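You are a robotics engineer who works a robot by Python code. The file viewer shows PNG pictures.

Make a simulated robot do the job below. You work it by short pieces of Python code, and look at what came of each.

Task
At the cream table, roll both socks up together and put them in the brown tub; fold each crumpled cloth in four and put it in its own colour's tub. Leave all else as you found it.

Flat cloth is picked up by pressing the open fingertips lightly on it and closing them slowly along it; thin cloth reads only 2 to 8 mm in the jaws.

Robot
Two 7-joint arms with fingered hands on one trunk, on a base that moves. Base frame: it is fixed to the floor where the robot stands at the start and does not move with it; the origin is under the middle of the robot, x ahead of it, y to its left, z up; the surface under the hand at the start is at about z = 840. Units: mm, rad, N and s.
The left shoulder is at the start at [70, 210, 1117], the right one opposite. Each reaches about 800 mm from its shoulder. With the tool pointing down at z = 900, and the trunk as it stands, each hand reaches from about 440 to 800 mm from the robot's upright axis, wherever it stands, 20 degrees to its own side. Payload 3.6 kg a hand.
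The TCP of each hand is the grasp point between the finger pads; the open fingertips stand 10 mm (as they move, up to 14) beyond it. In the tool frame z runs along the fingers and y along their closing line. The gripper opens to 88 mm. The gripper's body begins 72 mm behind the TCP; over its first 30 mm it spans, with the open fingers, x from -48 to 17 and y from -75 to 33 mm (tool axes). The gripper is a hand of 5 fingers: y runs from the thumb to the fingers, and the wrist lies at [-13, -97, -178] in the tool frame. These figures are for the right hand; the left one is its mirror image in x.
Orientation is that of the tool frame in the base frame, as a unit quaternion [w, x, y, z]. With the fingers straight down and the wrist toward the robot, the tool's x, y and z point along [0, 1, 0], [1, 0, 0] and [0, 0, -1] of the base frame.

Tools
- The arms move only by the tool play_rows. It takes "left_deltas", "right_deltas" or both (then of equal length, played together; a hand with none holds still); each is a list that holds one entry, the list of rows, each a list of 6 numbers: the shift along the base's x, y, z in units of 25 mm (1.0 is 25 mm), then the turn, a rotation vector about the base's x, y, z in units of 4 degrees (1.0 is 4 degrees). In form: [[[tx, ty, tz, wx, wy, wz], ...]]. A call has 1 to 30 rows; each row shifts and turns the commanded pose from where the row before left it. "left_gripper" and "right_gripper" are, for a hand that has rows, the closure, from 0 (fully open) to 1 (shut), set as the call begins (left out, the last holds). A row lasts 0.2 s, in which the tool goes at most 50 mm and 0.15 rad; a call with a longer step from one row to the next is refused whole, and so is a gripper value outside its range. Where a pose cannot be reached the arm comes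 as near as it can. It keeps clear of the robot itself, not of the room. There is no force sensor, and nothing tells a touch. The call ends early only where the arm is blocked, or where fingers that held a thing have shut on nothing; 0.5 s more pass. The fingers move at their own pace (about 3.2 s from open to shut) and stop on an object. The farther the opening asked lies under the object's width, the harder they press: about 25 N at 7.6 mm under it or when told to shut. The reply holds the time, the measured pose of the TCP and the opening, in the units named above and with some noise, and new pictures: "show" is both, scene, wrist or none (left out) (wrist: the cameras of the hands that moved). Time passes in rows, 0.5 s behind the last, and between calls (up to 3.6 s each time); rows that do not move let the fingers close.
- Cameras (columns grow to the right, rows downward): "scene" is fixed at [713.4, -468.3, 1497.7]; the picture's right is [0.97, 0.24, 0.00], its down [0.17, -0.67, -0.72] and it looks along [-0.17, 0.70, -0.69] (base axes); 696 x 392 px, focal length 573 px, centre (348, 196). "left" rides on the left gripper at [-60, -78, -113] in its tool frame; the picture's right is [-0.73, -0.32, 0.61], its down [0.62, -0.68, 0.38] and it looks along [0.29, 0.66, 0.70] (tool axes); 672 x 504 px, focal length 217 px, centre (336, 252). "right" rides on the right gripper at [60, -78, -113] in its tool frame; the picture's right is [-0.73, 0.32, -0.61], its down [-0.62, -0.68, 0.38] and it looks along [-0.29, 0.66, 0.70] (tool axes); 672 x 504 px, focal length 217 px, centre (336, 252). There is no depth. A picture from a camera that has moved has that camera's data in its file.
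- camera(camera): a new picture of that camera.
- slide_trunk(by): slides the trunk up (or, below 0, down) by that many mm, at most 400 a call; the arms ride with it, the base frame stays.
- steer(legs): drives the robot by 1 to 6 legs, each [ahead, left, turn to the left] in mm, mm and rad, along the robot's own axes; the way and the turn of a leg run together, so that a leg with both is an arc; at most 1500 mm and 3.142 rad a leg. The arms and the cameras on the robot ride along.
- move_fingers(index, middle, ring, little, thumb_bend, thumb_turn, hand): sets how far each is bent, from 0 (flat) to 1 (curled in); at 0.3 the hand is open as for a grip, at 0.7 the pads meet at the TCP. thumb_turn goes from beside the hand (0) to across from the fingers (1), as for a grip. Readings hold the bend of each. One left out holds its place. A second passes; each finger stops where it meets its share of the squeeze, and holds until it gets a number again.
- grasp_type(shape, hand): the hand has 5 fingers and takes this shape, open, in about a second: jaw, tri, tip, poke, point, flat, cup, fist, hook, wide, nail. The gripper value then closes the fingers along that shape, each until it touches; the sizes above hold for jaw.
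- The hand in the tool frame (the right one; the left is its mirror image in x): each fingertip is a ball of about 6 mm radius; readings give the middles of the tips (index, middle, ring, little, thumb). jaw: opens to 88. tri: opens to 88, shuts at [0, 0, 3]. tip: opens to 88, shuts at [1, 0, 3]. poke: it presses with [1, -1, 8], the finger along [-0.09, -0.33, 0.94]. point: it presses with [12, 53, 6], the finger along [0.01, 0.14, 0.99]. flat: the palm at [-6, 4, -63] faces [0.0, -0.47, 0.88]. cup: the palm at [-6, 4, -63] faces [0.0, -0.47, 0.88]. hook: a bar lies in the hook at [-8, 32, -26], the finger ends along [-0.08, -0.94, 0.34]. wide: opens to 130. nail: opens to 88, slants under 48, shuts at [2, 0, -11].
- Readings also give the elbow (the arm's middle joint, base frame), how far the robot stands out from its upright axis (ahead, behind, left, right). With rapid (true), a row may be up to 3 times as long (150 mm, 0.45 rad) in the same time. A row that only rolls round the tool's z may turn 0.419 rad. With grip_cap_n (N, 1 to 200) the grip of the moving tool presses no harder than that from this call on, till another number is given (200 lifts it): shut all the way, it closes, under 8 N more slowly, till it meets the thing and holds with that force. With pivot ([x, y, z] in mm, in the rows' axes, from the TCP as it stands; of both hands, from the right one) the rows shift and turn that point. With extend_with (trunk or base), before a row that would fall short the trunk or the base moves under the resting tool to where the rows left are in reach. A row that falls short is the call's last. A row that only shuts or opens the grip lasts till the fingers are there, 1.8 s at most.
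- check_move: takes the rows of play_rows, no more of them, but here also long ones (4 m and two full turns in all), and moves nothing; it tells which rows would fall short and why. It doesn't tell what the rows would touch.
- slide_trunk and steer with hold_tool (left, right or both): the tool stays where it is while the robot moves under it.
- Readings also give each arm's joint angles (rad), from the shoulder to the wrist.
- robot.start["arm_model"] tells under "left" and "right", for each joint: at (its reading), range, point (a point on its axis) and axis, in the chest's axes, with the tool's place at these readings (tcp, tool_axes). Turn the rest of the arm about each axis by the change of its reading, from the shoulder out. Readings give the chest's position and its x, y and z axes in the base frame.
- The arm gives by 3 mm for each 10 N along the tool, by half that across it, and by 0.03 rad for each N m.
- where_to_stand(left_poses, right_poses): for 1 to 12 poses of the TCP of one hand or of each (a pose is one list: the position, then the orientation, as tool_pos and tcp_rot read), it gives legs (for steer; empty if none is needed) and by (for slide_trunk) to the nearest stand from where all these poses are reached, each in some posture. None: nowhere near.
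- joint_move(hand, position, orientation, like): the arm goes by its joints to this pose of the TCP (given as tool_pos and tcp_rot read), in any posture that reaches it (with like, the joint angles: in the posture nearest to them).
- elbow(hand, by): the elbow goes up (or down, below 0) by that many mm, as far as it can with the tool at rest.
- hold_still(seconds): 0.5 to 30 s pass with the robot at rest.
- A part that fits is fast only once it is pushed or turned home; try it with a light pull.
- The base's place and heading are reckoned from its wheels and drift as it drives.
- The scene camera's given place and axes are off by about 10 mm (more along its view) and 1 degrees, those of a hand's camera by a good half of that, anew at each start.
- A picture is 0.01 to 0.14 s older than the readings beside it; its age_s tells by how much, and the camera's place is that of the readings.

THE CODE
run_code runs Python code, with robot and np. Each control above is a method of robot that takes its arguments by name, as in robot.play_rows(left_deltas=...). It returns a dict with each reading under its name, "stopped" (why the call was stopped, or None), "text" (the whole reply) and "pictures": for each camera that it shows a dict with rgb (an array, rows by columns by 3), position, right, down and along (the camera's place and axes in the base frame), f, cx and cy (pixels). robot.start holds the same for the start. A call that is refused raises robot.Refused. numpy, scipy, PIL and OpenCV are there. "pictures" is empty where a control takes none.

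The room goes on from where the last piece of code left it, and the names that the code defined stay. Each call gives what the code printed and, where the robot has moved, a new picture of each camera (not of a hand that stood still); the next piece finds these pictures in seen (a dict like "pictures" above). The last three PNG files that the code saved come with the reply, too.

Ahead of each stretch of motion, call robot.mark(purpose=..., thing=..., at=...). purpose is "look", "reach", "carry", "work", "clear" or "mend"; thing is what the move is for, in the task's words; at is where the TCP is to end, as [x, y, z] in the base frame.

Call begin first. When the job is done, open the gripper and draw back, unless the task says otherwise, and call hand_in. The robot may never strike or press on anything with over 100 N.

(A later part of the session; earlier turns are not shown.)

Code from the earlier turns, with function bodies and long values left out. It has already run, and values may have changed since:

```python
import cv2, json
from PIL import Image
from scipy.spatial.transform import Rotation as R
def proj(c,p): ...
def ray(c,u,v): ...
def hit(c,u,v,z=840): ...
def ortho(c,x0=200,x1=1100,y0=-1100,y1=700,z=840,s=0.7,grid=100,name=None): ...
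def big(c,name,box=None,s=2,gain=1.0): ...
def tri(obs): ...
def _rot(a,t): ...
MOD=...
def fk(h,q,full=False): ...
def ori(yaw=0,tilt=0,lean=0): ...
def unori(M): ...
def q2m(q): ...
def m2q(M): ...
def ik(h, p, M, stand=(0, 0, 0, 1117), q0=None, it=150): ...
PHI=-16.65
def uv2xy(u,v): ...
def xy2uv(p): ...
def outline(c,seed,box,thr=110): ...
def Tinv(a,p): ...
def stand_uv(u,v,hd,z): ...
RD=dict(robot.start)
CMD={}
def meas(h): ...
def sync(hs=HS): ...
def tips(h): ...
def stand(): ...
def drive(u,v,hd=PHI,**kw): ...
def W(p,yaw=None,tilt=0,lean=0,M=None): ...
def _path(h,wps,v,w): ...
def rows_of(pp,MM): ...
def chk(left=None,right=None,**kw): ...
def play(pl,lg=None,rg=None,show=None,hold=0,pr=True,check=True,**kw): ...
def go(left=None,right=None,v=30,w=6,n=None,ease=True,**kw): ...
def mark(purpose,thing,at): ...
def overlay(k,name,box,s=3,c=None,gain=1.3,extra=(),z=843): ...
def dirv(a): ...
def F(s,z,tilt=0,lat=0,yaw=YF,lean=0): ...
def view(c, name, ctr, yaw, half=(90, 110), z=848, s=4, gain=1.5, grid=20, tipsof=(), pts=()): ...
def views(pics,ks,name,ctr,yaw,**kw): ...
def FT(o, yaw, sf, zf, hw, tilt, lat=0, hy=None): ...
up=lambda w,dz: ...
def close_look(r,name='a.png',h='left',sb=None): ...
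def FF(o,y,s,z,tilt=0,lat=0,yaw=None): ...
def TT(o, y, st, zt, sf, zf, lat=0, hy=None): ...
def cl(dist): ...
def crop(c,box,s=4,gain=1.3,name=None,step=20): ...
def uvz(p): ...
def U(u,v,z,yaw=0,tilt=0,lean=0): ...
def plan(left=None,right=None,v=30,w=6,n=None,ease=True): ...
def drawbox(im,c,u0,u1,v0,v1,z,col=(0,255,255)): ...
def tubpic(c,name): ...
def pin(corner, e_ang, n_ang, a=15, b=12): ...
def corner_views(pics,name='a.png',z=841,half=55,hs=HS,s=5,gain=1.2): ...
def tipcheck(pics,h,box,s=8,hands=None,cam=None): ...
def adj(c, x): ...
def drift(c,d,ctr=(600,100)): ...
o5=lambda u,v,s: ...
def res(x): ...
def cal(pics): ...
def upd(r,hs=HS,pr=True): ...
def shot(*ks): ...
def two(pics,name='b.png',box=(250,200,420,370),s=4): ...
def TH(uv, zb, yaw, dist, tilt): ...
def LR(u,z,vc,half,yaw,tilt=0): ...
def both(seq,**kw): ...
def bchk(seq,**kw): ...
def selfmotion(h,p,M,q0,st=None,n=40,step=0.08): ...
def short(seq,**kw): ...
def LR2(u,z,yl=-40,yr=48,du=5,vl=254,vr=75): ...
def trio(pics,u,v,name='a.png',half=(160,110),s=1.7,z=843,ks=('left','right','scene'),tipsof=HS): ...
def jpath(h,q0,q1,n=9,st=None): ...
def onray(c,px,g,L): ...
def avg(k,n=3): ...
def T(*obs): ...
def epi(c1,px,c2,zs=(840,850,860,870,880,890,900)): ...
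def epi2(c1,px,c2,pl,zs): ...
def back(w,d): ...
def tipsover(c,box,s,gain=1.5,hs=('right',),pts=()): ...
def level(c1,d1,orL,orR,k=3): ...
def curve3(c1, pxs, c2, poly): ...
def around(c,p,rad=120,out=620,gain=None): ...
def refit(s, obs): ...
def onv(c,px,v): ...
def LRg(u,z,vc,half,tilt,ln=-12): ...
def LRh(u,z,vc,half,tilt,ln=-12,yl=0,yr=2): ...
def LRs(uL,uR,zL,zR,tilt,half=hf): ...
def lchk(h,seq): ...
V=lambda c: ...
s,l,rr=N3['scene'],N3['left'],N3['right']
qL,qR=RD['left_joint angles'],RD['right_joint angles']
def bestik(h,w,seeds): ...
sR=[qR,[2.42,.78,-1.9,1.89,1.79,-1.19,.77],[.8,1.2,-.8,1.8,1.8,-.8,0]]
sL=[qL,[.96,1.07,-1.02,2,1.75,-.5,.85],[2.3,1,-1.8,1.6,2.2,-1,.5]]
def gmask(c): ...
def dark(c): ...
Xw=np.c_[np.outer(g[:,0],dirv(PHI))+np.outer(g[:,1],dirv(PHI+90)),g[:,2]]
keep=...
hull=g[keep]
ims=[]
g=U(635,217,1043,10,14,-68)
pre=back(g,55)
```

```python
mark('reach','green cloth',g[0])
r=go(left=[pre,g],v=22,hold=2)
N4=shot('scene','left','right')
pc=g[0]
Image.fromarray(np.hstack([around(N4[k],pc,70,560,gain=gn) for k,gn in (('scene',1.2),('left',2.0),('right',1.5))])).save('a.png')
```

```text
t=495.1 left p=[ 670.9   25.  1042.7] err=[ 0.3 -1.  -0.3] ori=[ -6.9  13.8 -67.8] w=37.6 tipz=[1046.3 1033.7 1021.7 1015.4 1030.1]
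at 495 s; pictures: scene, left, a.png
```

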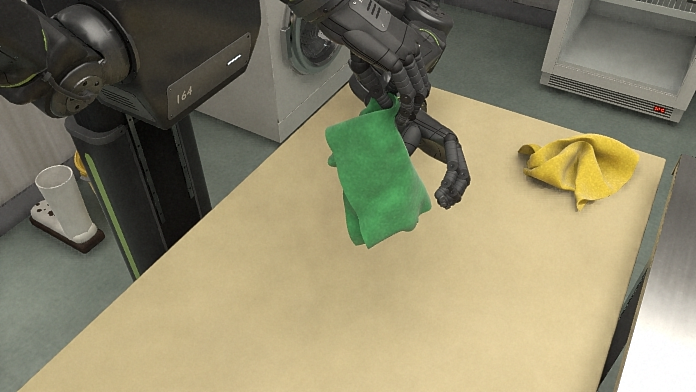

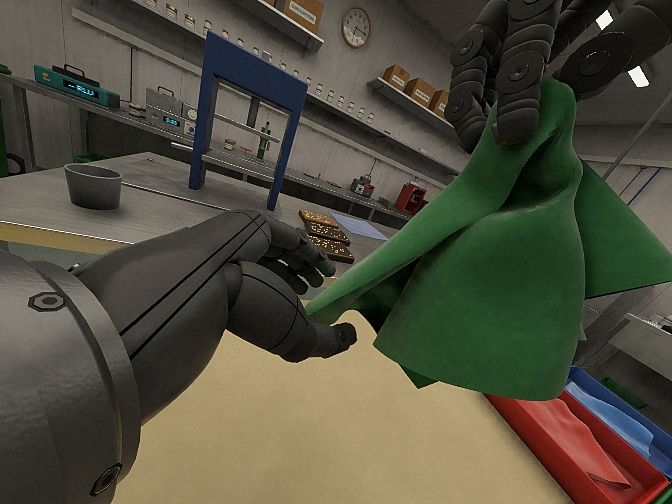

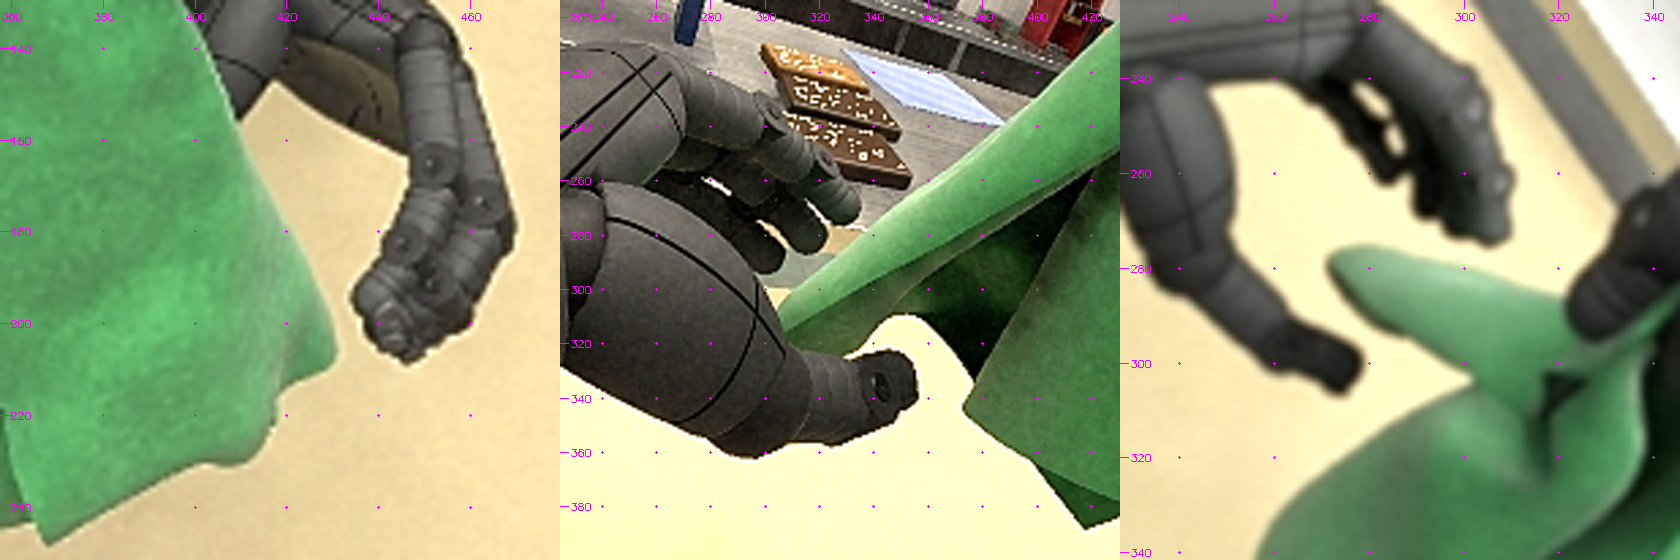

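```python
l4=avg('left',4)
crop(l4,(290,170,660,420),s=3.6,gain=2.2,name='a.png')
T((l,458,251),(l4,372.5,344));T((l,473,270),(l4,418,388));T((l,570,260),(l4,560,400));T((l,631,214),(l4,672,280))
print(uvz(np.array(l4['position'])))
```

```text
[ 618.  177. 1020.] [[0.0, 0.2], [-0.0, -0.3]]
[ 596.  139. 1003.] [[0.2, 0.8], [-0.4, -1.7]]
[ 543.  162. 1079.] [[0.1, 0.1], [-0.2, -0.4]]
[ 545.  172. 1131.] [[-0.8, 0.8], [1.4, -2.4]]
[ 523.  278. 1125.]
at 495 s; pictures: a.png
```

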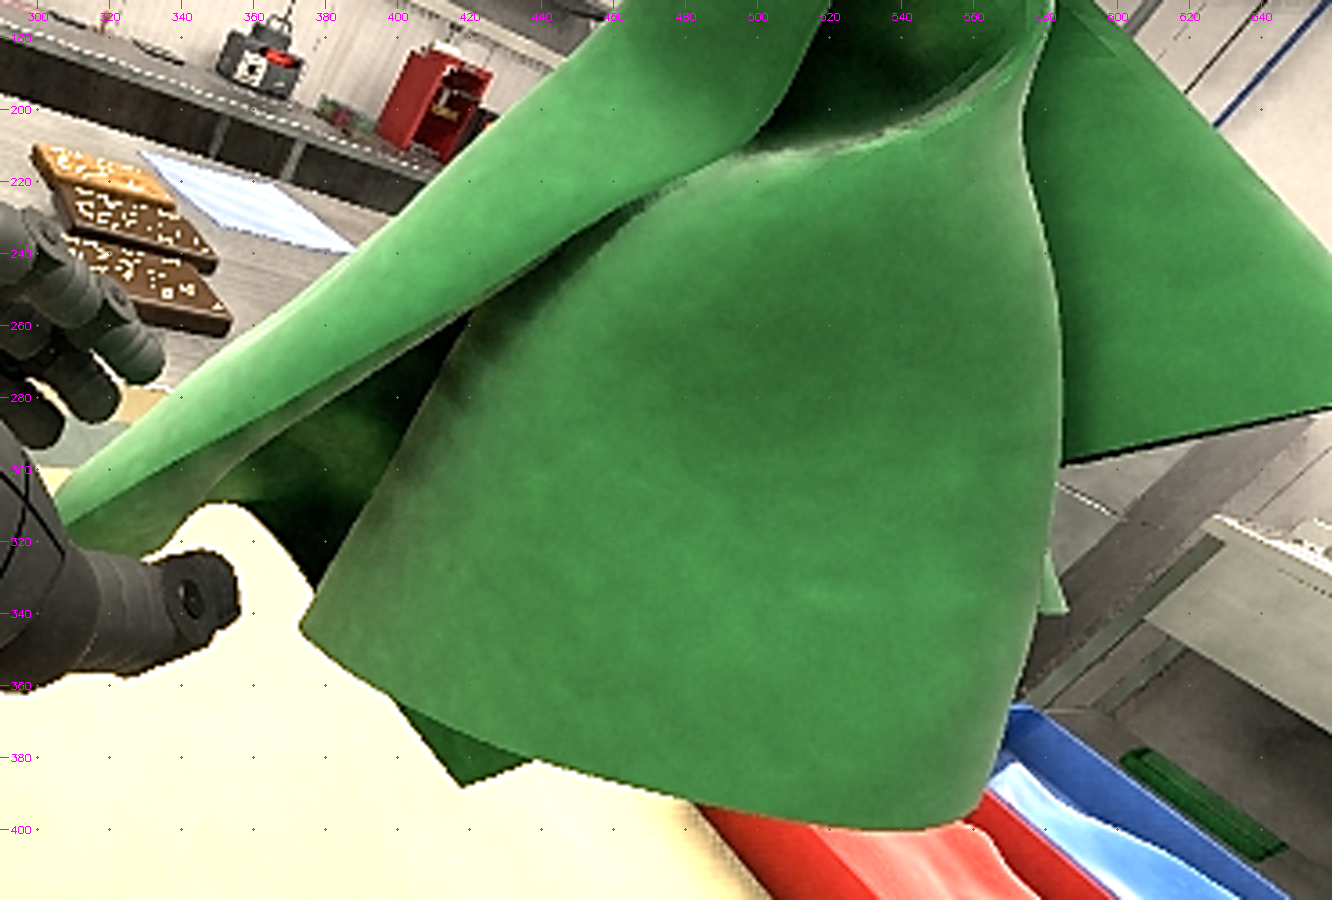

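```python
r=go(left=[g],n=1,hold=6,lg=1,grip_cap_n=25)
N5=shot('scene','left','right')
Image.fromarray(np.hstack([around(N5[k],pc,70,560,gain=gn) for k,gn in (('scene',1.2),('left',2.0),('right',1.5))])).save('a.png')
print(RD['left_fingertips'])
```

```text
t=498.5 left p=[ 671.    25.1 1042.7] err=[ 0.4 -0.9 -0.3] ori=[ -6.9  13.8 -67.8] w=0.0 tipz=[1040.4 1026.4 1015.8 1009.2 1034.3]
[[-4.8, 3.7, 4.2], [9.9, 0.1, 4.0], [22.9, -1.4, 0.0], [35.3, 0.8, -11.0], [0.2, -4.7, 3.1]]
at 499 s; pictures: scene, left, a.png
```

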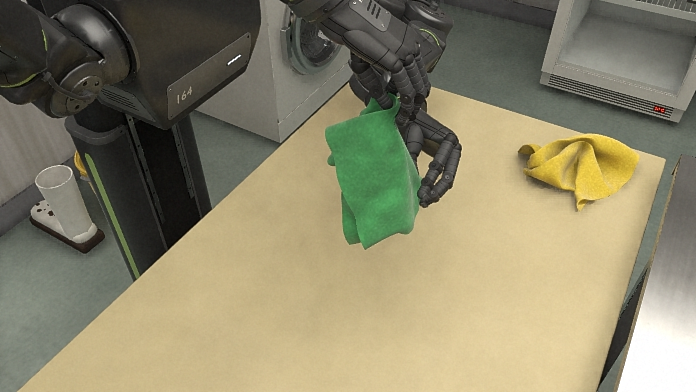

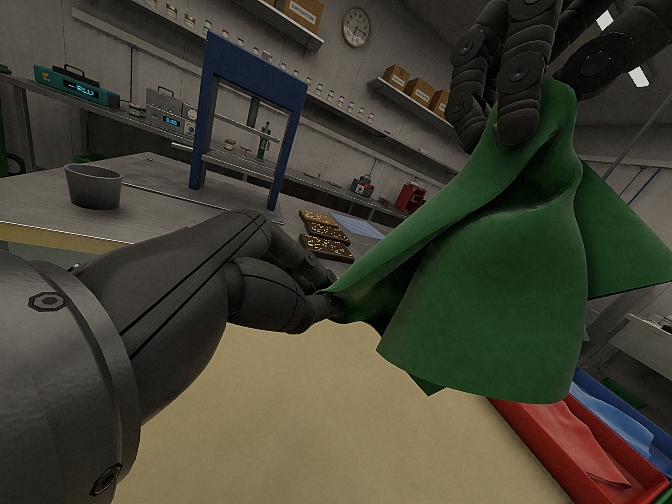

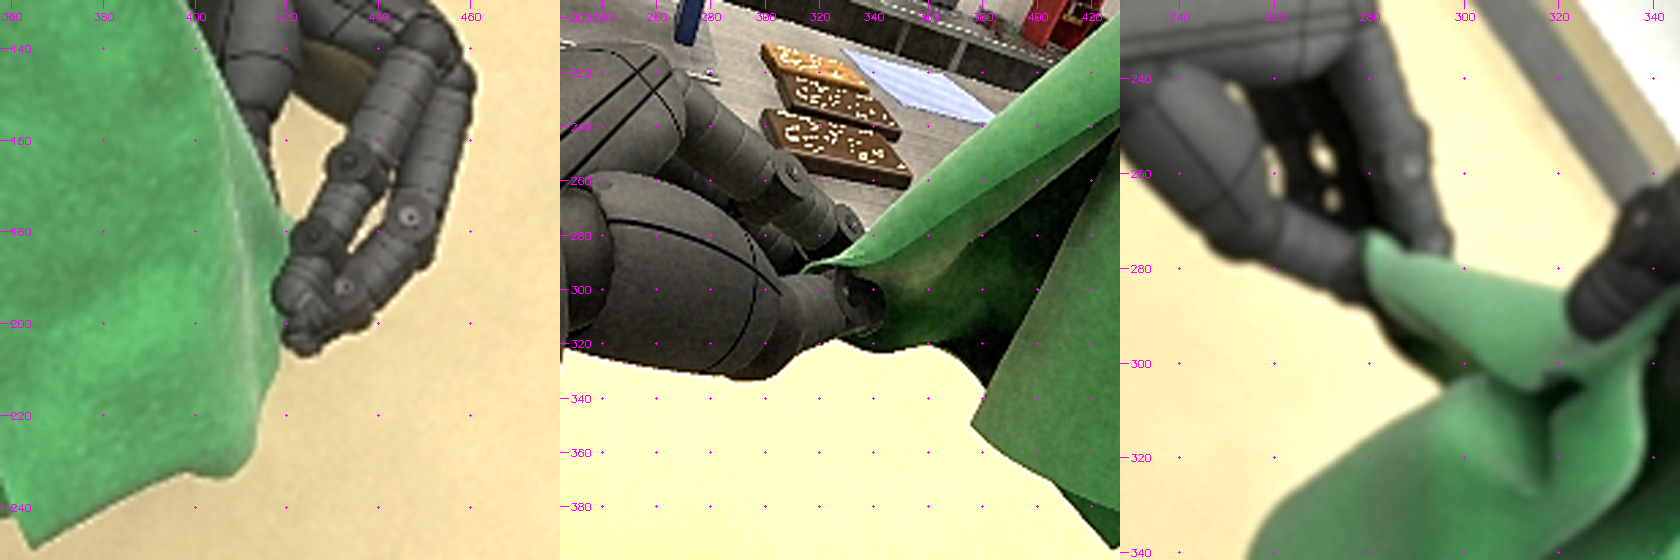

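```python
a1=U(628,275,1075,5,14,-55);a2=U(615,315,1150,-5,15,-32);a3=U(625,400,1220,-15,20,-15)
mark('mend','green cloth',a3[0])
r=go(left=[a1,a2],v=28)
r=go(left=[a2],right=[U(590,195,1163,20,0)],n=2,hold=1,rg=cl(46))
r=go(left=[a3],right=[U(590,150,1185,20,0,10)],v=22,hold=4)
N6=shot('scene','left','right')
pc=a3[0]-[0,0,130]
Image.fromarray(np.hstack([around(N6[k],pc,180,560,gain=gn) for k,gn in (('scene',1.2),('left',2.0),('right',1.5))])).save('a.png')
print(RD['left_fingertips'],np.round(RD['right_joint angles'],2))
```

```text
t=500.7 left p=[ 679.6  124.9 1149.7] err=[ 0.1 -0.7 -0.3] ori=[-21.6  14.9 -31.6] w=0.0 tipz=[1143.6 1135.4 1131.7 1135.1 1141.4]
t=502.4 left p=[ 680.4  125.  1150. ] err=[ 0.9 -0.6  0. ] ori=[-21.4  14.9 -31.9] w=0.0 tipz=[1144.  1135.7 1131.9 1135.2 1141.7]
t=502.4 right p=[ 621.1   16.7 1163.8] err=[-0.  -1.1  0.8] ori=[ 3.5 -0.1  0.2] w=34.9 tipz=[1153.8 1155.  1157.3 1167.9 1155.7]
t=504.8 left p=[ 714.   203.4 1220.3] err=[ 0.6 -0.8  0.3] ori=[-31.8  20.  -15. ] w=0.0 tipz=[1212.9 1208.3 1208.2 1215.9 1211.4]
t=504.8 right p=[ 608.1  -25.9 1185.7] err=[-0.1 -0.6  0.7] ori=[ 3.3 -0.3 10.2] w=34.9 tipz=[1176.5 1175.4 1175.2 1183.6 1177.8]
[[-4.8, 3.7, 4.2], [9.9, 0.1, 4.0], [22.9, -1.4, 0.0], [35.3, 0.8, -11.0], [-0.4, -3.6, 1.9]] [-0.49  2.27  0.96  1.8   2.1  -1.07  0.52]
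at 505 s; pictures: scene, right, left, a.png
```

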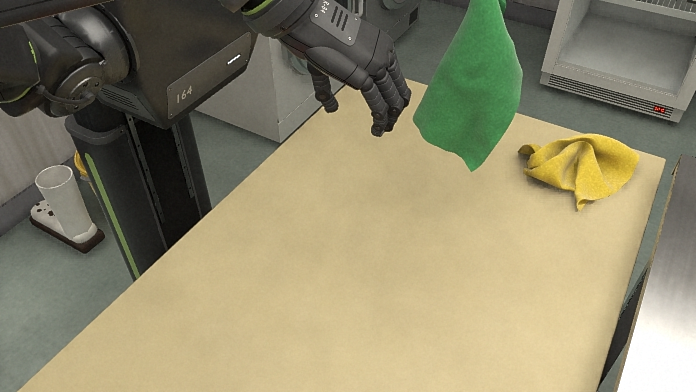

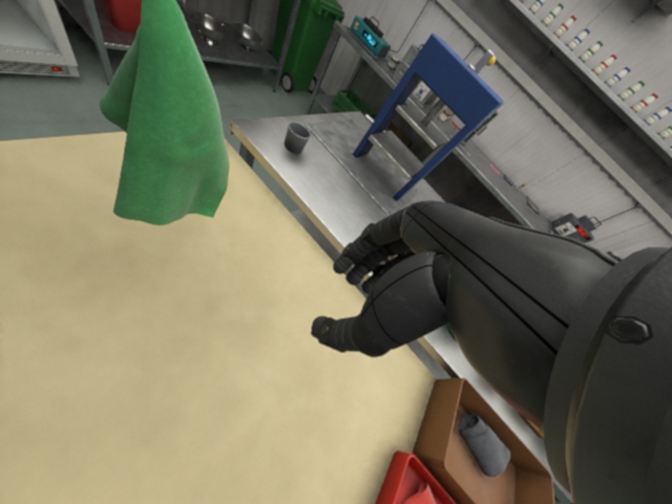

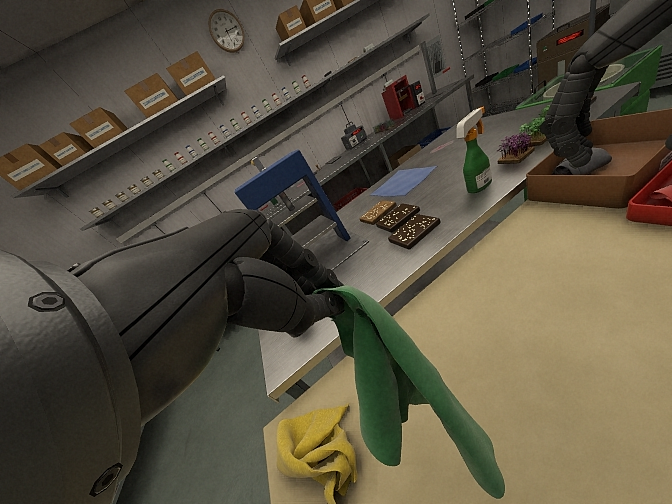

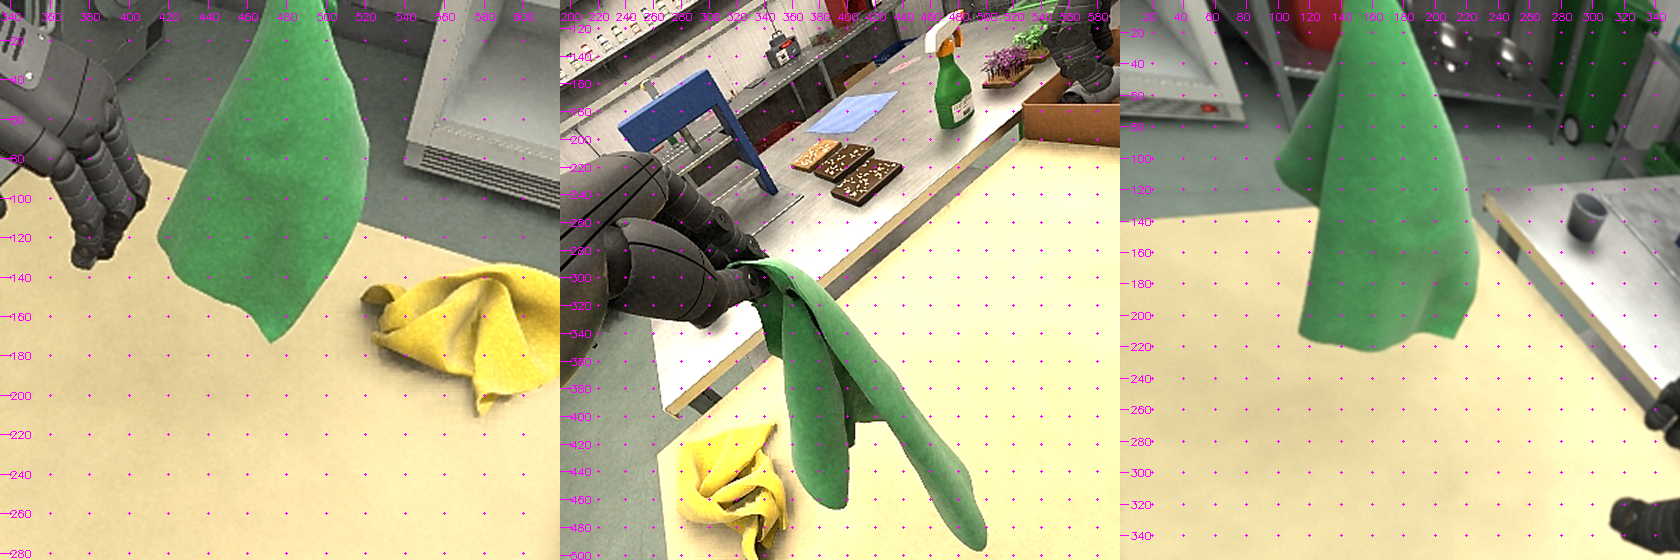

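```python
s,l,rr=[avg(k,3) for k in ('scene','left','right')];N6=dict(scene=s,left=l,right=rr)
Image.fromarray(np.hstack([crop(s,(400,20,540,180),s=4,gain=1.2,step=10),crop(l,(330,344,510,504),s=4,gain=2.0,step=10)])).save('a.png')
crop(rr,(85,60,245,235),s=5,gain=1.4,step=10,name='b.png')
mb=T((s,414.5,121),(l,500,496),(rr,114,211));k3=T((s,472,172),(rr,213,216));print(proj(l,k3)[0], np.linalg.norm(mb-CMD['left'][0]),np.linalg.norm(k3-CMD['left'][0]),np.linalg.norm(k3-mb))
```

```text
[ 546.  389. 1003.] [[-0.4, -1.7], [-3.0, -0.6], [1.7, 2.7]]
[652. 360. 973.] [[0.3, -0.2], [-0.0, 0.3]]
[434.70665613 383.65707921] 230.71384324262465 251.28393314653061 113.84851147641105
at 508 s; pictures: a.png, b.png
```

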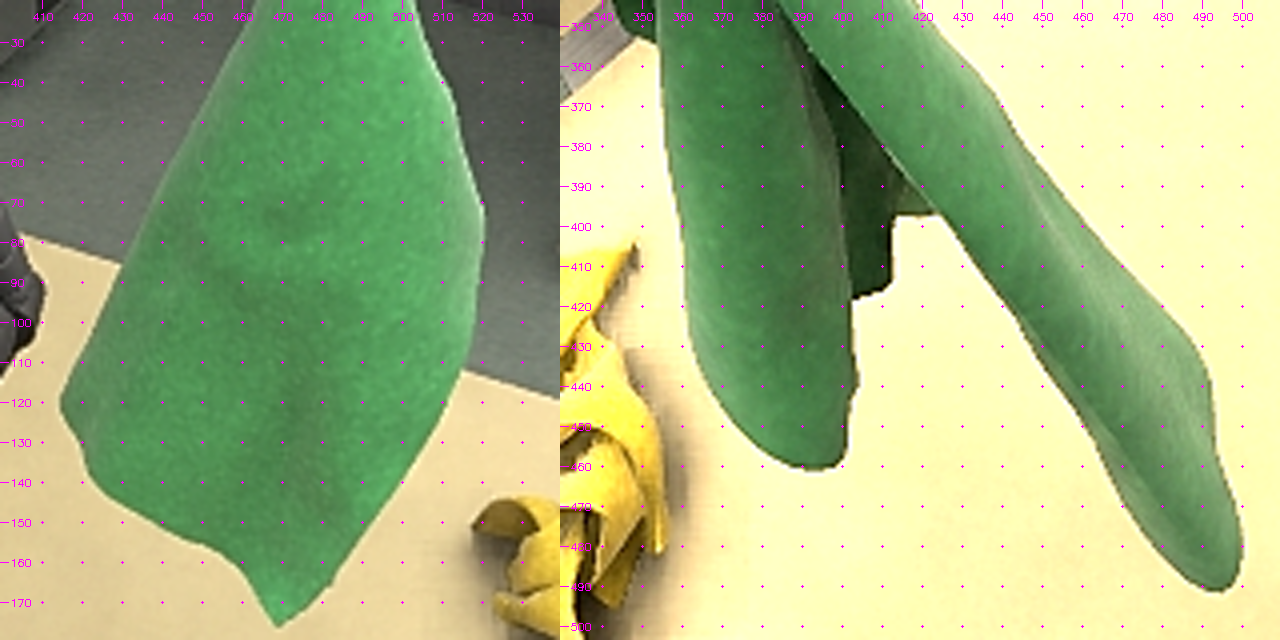

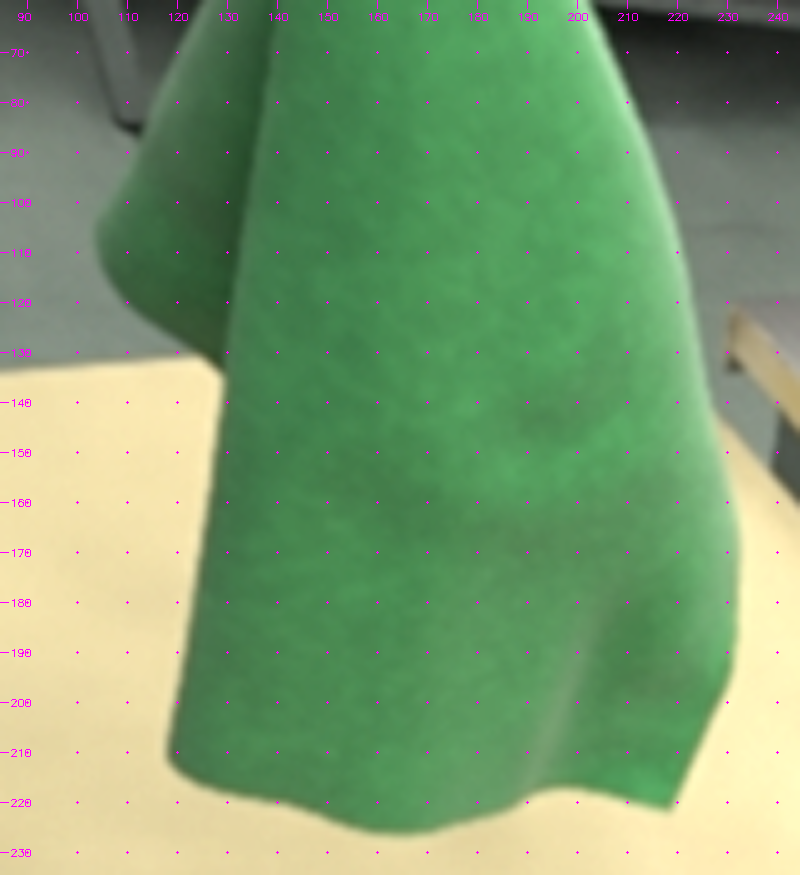

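```python
qL,qR=RD['left_joint angles'],RD['right_joint angles'];print(np.round(qL,2))
sR2=[[2.42,.78,-1.9,1.89,1.79,-1.19,.77],[.96,1.07,-1.02,2,1.75,-.5,-.85],[1.68,1.02,-1.89,2.01,2.18,-.13,-.6]]
for (u,v) in [(660,380),(700,380),(700,340)]:
    for yl in (15,30,45,60):
        q,e,m,j,el=bestik('left',U(u,v,1215,yl,20,-15),[qL])
        d=np.radians(yl+15);Rm=np.array([[np.cos(d),-np.sin(d)],[np.sin(d),np.cos(d)]]);b=np.array([u,v])+Rm@[-60,-18]
        yr=-15+(yl+15)+12-90;gg=U(*b,1010,yr,0,65);txt=''
        for dd in (0,110):
            q2,e2,m2,j2,el2=bestik('right',back(gg,dd),sR2);txt+=f' | e{e2:.0f} m{m2:.2f} j{j2} el{uvz(el2)}'
        print((u,v),yl,'L',round(e,1),round(m,2),j,'| R yaw',yr,b.round(),txt)
```

```text
[ 1.92  0.78 -1.23  1.88  1.37 -1.22  0.98]
(660, 380) 15 L 0.0 0.25 6 | R yaw -63 [617. 334.]  | e21 m0.03 j2 el[254. 239. 850.] | e72 m0.03 j4 el[196. 242. 840.]
(660, 380) 30 L 0.0 0.18 6 | R yaw -48 [630. 325.]  | e0 m0.03 j6 el[274. 210. 844.] | e86 m0.03 j4 el[241. 234. 843.]
(660, 380) 45 L 0.0 0.11 6 | R yaw -33 [646. 319.]  | e0 m0.12 j6 el[411. -44. 999.] | e6 m0.03 j4 el[ 354. -127. 1046.]
(660, 380) 60 L 0.2 0.03 6 | R yaw -18 [662. 317.]  | e0 m0.44 j4 el[ 396.  -69. 1006.] | e0 m0.27 j4 el[ 330. -151. 1083.]
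(700, 380) 15 L 0.0 0.28 6 | R yaw -63 [657. 334.]  | e9 m0.03 j2 el[287. 238. 861.] | e73 m0.03 j2 el[237. 240. 845.]
(700, 380) 30 L 0.0 0.2 6 | R yaw -48 [670. 325.]  | e0 m0.07 j6 el[308. 196. 854.] | e80 m0.03 j2 el[273. 232. 852.]
(700, 380) 45 L 0.0 0.11 6 | R yaw -33 [686. 319.]  | e0 m0.22 j6 el[416. -33. 995.] | e0 m0.17 j4 el[ 365. -126. 1075.]
(700, 380) 60 L 0.9 0.03 6 | R yaw -18 [702. 317.]  | e0 m0.60 j6 el[ 408.  -56. 1011.] | e0 m0.43 j4 el[ 350. -138. 1080.]
(700, 340) 15 L 0.0 0.28 6 | R yaw -63 [657. 294.]  | e0 m0.04 j6 el[281. 231. 855.] | e73 m0.03 j4 el[240. 237. 845.]
(700, 340) 30 L 0.0 0.19 6 | R yaw -48 [670. 285.]  | e0 m0.06 j6 el[306. 177. 848.] | e46 m0.03 j4 el[ 382. -110. 1166.]
(700, 340) 45 L 0.0 0.08 6 | R yaw -33 [686. 279.]  | e0 m0.29 j6 el[ 396.  -67. 1002.] | e0 m0.16 j4 el[ 329. -152. 1081.]
(700, 340) 60 L 26.7 0.03 3 | R yaw -18 [702. 277.]  | e0 m0.58 j4 el[ 389.  -87. 1024.] | e0 m0.45 j4 el[ 323. -157. 1095.]
at 508 s; pictures: none, as the robot has not moved
```

```python
lw=U(690,370,1205,45,28,-12);gw=back(U(670,312,1003,-28,0,62),115)
chk(left=[lw])
q2,e2,m2,j2,el2=bestik('right',gw,sR2);print(q2.round(2),e2,m2,j2,uvz(el2),uvz(gw[0]))
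jpath('right',qR,q2)
chk(right=[gw])
```

```text
12 rows: every row is in reach
left fingertips at the last pose, as now bent (base frame): [[775.0, 153.0, 1204.0], [766.0, 165.0, 1199.0], [758.0, 176.0, 1200.0], [749.0, 188.0, 1208.0], [766.0, 154.0, 1201.0]]
[ 1.37  1.07 -1.31  2.35  0.55 -1.02  2.4 ] 3.4734829604757236e-13 0.16516447122199418 4 [ 344. -143. 1092.] [ 622.  222. 1057.]
0.0 [ 589.  150. 1188.] [20. -0. 10.] tipz 1178.0
0.12 [ 596.   51. 1178.] [-1.  3. 12.] tipz 1168.0
0.25 [ 592.  -22. 1152.] [-18.   4.  18.] tipz 1140.0
0.38 [ 591.  -60. 1113.] [-31.   3.  26.] tipz 1098.0
0.5 [ 600.  -57. 1073.] [-39.  -0.  34.] tipz 1054.0
0.62 [ 617.  -17. 1045.] [-41.  -3.  42.] tipz 1022.0
0.75 [ 634.   51. 1035.] [-40.  -4.  49.] tipz 1007.0
0.88 [ 638.  136. 1042.] [-35.  -3.  56.] tipz 1011.0
1.0 [ 622.  222. 1057.] [-28.  -0.  62.] tipz 1025.0
14 rows: every row is in reach
right fingertips at the last pose, as now bent (base frame): [[680.0, 22.0, 1060.0], [675.0, 17.0, 1048.0], [668.0, 11.0, 1037.0], [660.0, -1.0, 1031.0], [644.0, 53.0, 1056.0]]
at 508 s; pictures: scene
```

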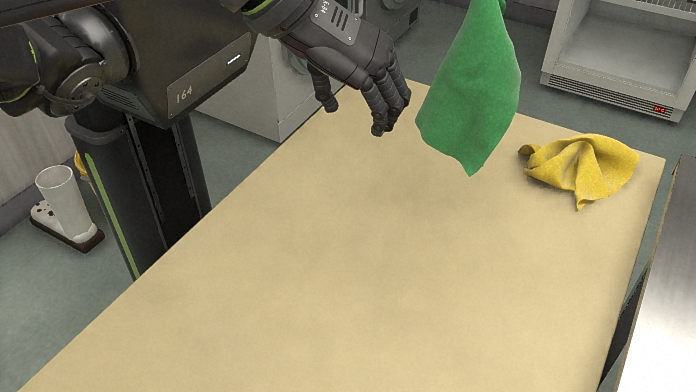

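```python
seq=[gw,U(670,312,1003,-28,0,62),U(620,230,1060,-10,10,30),U(560,210,1010,8,15,0),U(700,210,870,8,15,0),U(700,210,950,8,10,0),U(630,320,900,90,0,0),U(630,320,848,90,0,0),U(630,320,975,90,0,0)]
lchk('right',seq)
```

```text
['right hand would fall short: row 2, 5, 7, 8, 9 (row 2: joint 1, 7 at its end (1 is at the shoulder); short by 40.0 mm and 0.0 rad; another posture of the arm reaches the last pose; with extend_with the robot looks for a place from which the rows are in reach)']
at 508 s; pictures: scene
```

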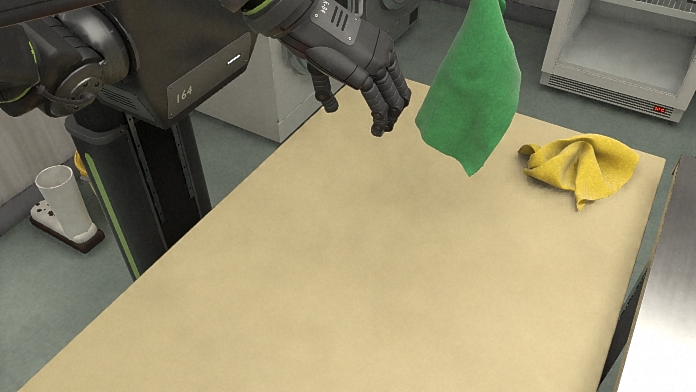

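```python
mark('mend','green cloth',lw[0])
r=go(left=[lw],w=5)
mark('reach','green cloth',gw[0])
qx=R.from_matrix(gw[1]).as_quat()
r=robot.joint_move(hand='right',position=[float(x) for x in gw[0]],orientation=[float(qx[3]),*map(float,qx[:3])],like=[float(x) for x in q2]);upd(r);sync()
print(np.round(RD['right_joint angles'],2),uvz(CMD['left'][0]),uvz(CMD['right'][0]))
N7=shot('scene','left','right')
pc=lw[0]-[0,0,140]
Image.fromarray(np.hstack([around(N7[k],pc,160,560,gain=gn) for k,gn in (('scene',1.2),('left',2.0),('right',1.5))])).save('a.png')
```

```text
t=511.8 left p=[ 768.1  155.2 1204.9] err=[ 1.  -1.6 -0.1] ori=[ 28.2  27.8 -11.8] w=0.0 tipz=[1198.8 1194.1 1194.1 1202.4 1195.7]
t=515.5 left p=[ 768.   154.8 1204.9] err=[ 0.9 -2.  -0.1] ori=[ 28.1  27.8 -11.7] w=0.0 tipz=[1198.8 1194.1 1194.1 1202.5 1195.7]
t=515.5 right p=[ 659.9   34.1 1056.5] err=[  51.7   59.4 -128.5] ori=[-44.7   0.2  62. ] w=34.9 tipz=[1052.9 1041.9 1030.2 1024.6 1049.6]
[ 1.33  1.06 -1.25  2.35  0.55 -1.04  2.38] [ 691.  368. 1205.] [ 622.  222. 1056.]
at 516 s; pictures: scene, right, left, a.png
```

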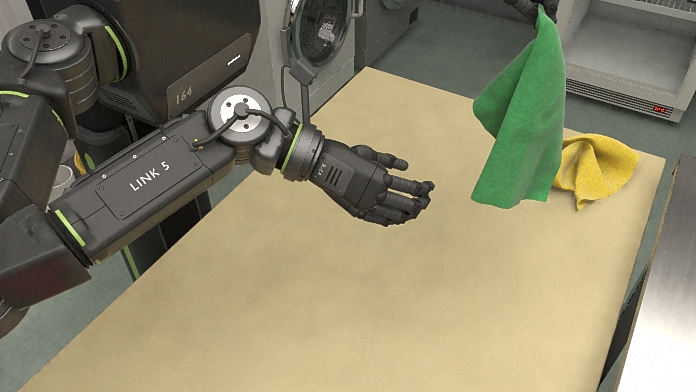

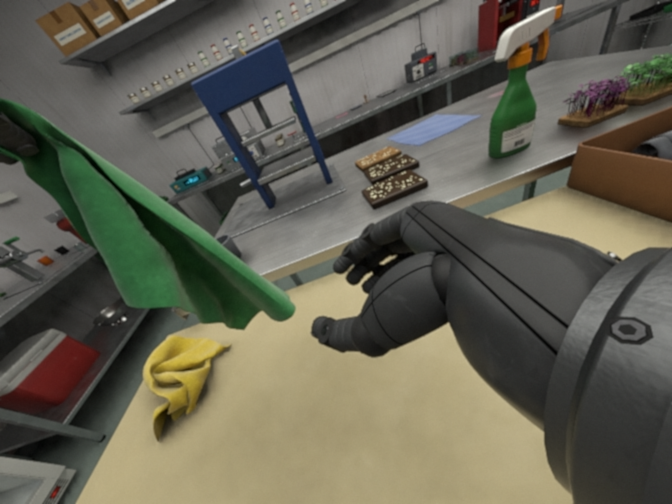

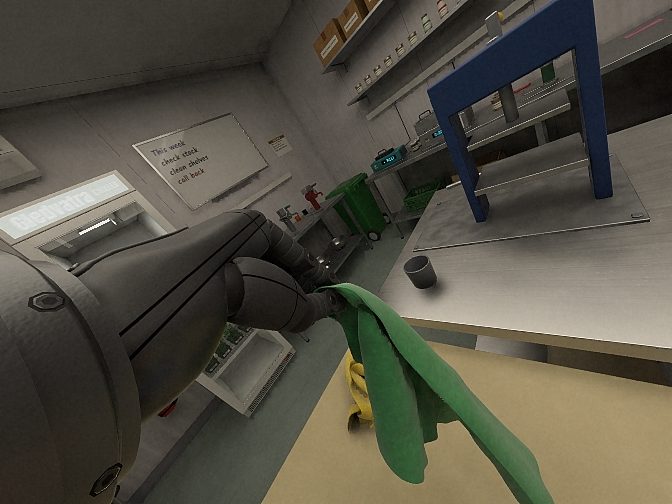

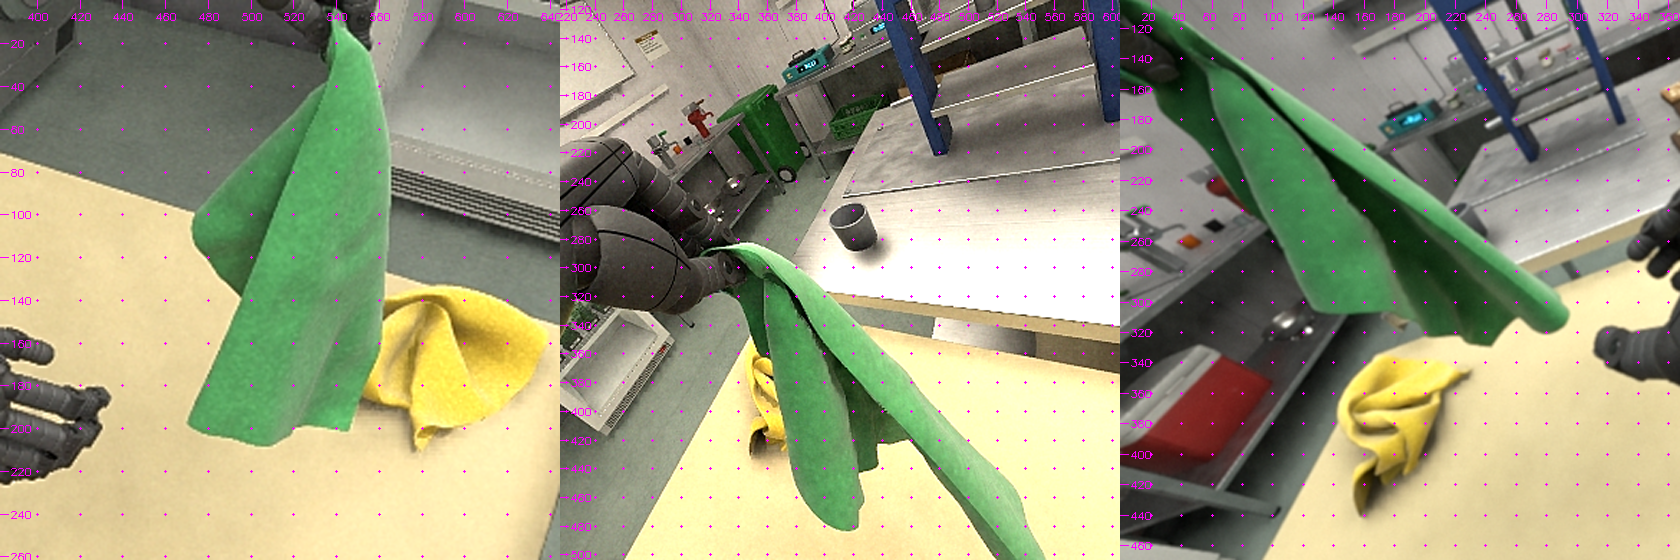

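```python
s,l,rr=[avg(k,3) for k in ('scene','left','right')];N7=dict(scene=s,left=l,right=rr)
Image.fromarray(np.hstack([crop(s,(460,70,580,220),s=5,gain=1.2,step=10),crop(l,(370,354,570,504),s=5,gain=2.0,step=10)])).save('a.png')
crop(rr,(100,220,310,345),s=7,gain=1.8,step=10,name='b.png')
```

```text
at 516 s; pictures: a.png, b.png
```

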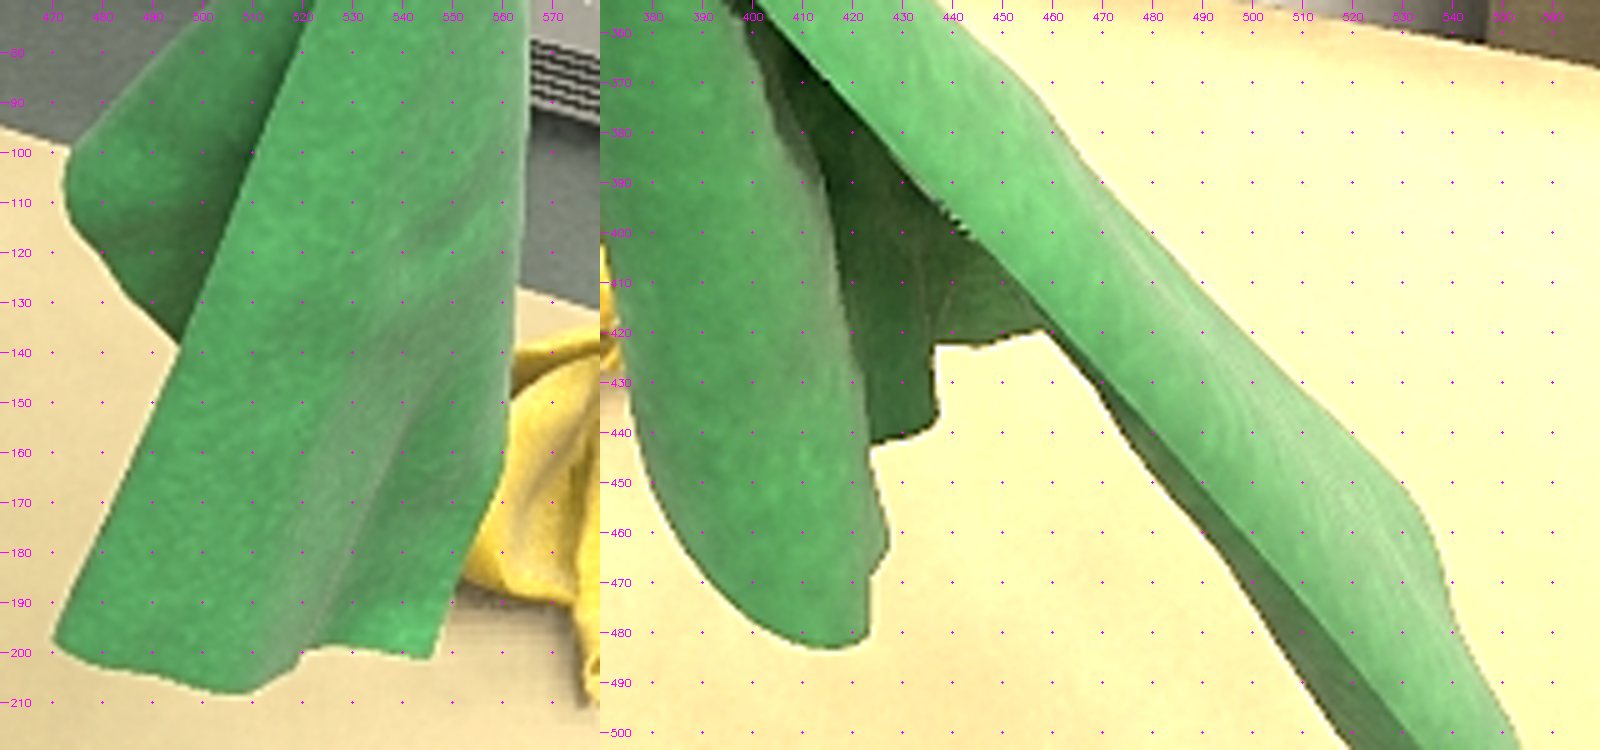

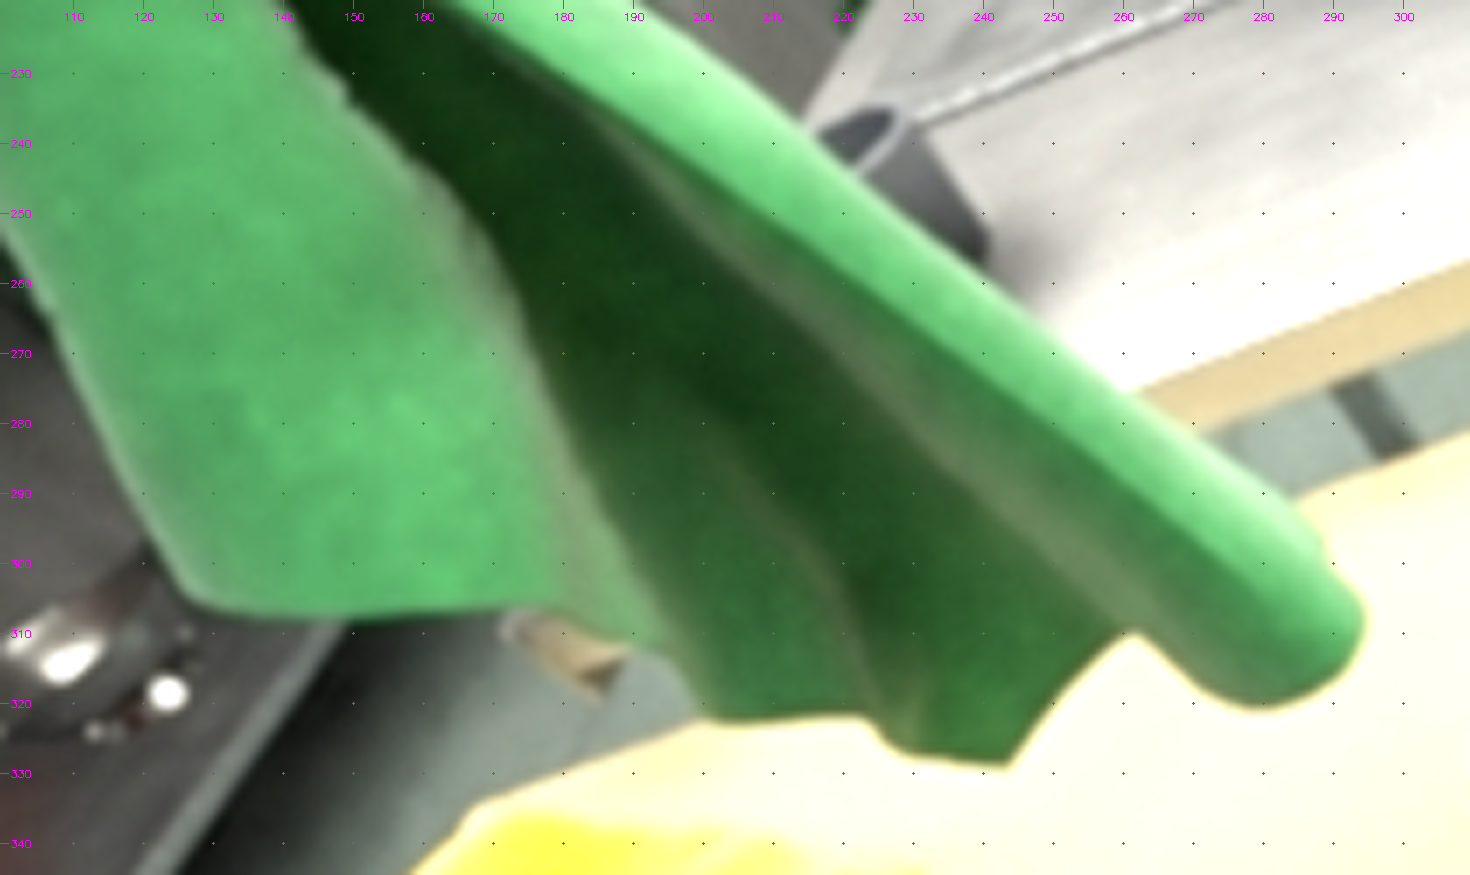

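```python
mb=T((s,470.5,197),(rr,285,316));k3=T((s,546,201),(rr,243,329));b2=T((s,508,208),(rr,288,297));print(proj(l,mb)[0],proj(l,k3)[0],proj(l,b2)[0])
for a in [(480,202),(490,204),(500,207),(508,208),(518,202),(522,199)]:
    print(a,[(b,uvz(tri([(s,*a),(rr,*b)])[0]).tolist()) for b in [(294,308),(290,302),(288,296),(280,321),(272,318),(262,310),(252,318)] if np.abs(np.ravel(tri([(s,*a),(rr,*b)])[1])).max()<2.5])
T((s,490,155),(rr,235,262))
g=np.mgrid[620:790:2,270:460:2,965:1175:2].reshape(3,-1).T.astype(float)
Xw=np.c_[np.outer(g[:,0],dirv(PHI))+np.outer(g[:,1],dirv(PHI+90)),g[:,2]];keep=np.ones(len(g),bool)
for c in (s,l,rr):
    m=gmask(c);px,d=proj(c,Xw);px=px.round().astype(int);ok=(px[:,0]>=0)&(px[:,0]<m.shape[1])&(px[:,1]>=0)&(px[:,1]<m.shape[0])
    k=np.ones(len(g),bool);k[ok]=m[px[ok,1],px[ok,0]];keep&=k
hull=g[keep];ims=[]
for z in (971,981,991,1001,1011,1021,1041,1061):
    im=np.full((340,380,3),255,'u1');h=hull[hull[:,2]==z]
    for x in range(620,791,20): cv2.line(im,(0,(790-x)*2),(380,(790-x)*2),(220,220,220));cv2.putText(im,str(x),(0,(790-x)*2),0,.35,(255,0,255))
    for y in range(280,461,20): cv2.line(im,((460-y)*2,0),((460-y)*2,340),(220,220,220));cv2.putText(im,str(y),((460-y)*2,10),0,.35,(255,0,255))
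    for p in h: cv2.circle(im,(int((460-p[1])*2),int((790-p[0])*2)),2,(0,140,0),-1)
    cv2.putText(im,str(z),(300,330),0,.6,(0,0,0));ims.append(im)
Image.fromarray(np.vstack([np.hstack(ims[:4]),np.hstack(ims[4:])])).save('a.png')
```

```text
[675. 295. 992.] [[0.9, -1.1], [1.6, 0.6]]
[750. 418. 917.] [[-0.5, 0.8], [-0.8, -0.2]]
[719. 306. 981.] [[-1.8, 2.3], [-2.7, -1.1]]
[537.37982191 516.31425002] [437.39237358 399.40836221] [525.30221474 447.10172961]
(480, 202) [((294, 308), [688.0, 290.0, 990.0]), ((290, 302), [689.0, 288.0, 996.0]), ((280, 321), [685.0, 310.0, 976.0])]
(490, 204) [((290, 302), [699.0, 295.0, 988.0]), ((288, 296), [701.0, 292.0, 995.0]), ((280, 321), [695.0, 319.0, 968.0])]
(500, 207) [((288, 296), [712.0, 299.0, 987.0]), ((280, 321), [706.0, 327.0, 958.0]), ((272, 318), [707.0, 331.0, 961.0])]
(508, 208) [((272, 318), [715.0, 338.0, 955.0])]
(518, 202) [((262, 310), [725.0, 347.0, 965.0])]
(522, 199) [((262, 310), [727.0, 351.0, 965.0]), ((252, 318), [726.0, 368.0, 955.0])]
[ 686.  302. 1066.] [[1.8, -4.7], [6.6, 2.1]]
at 516 s; pictures: a.png
```

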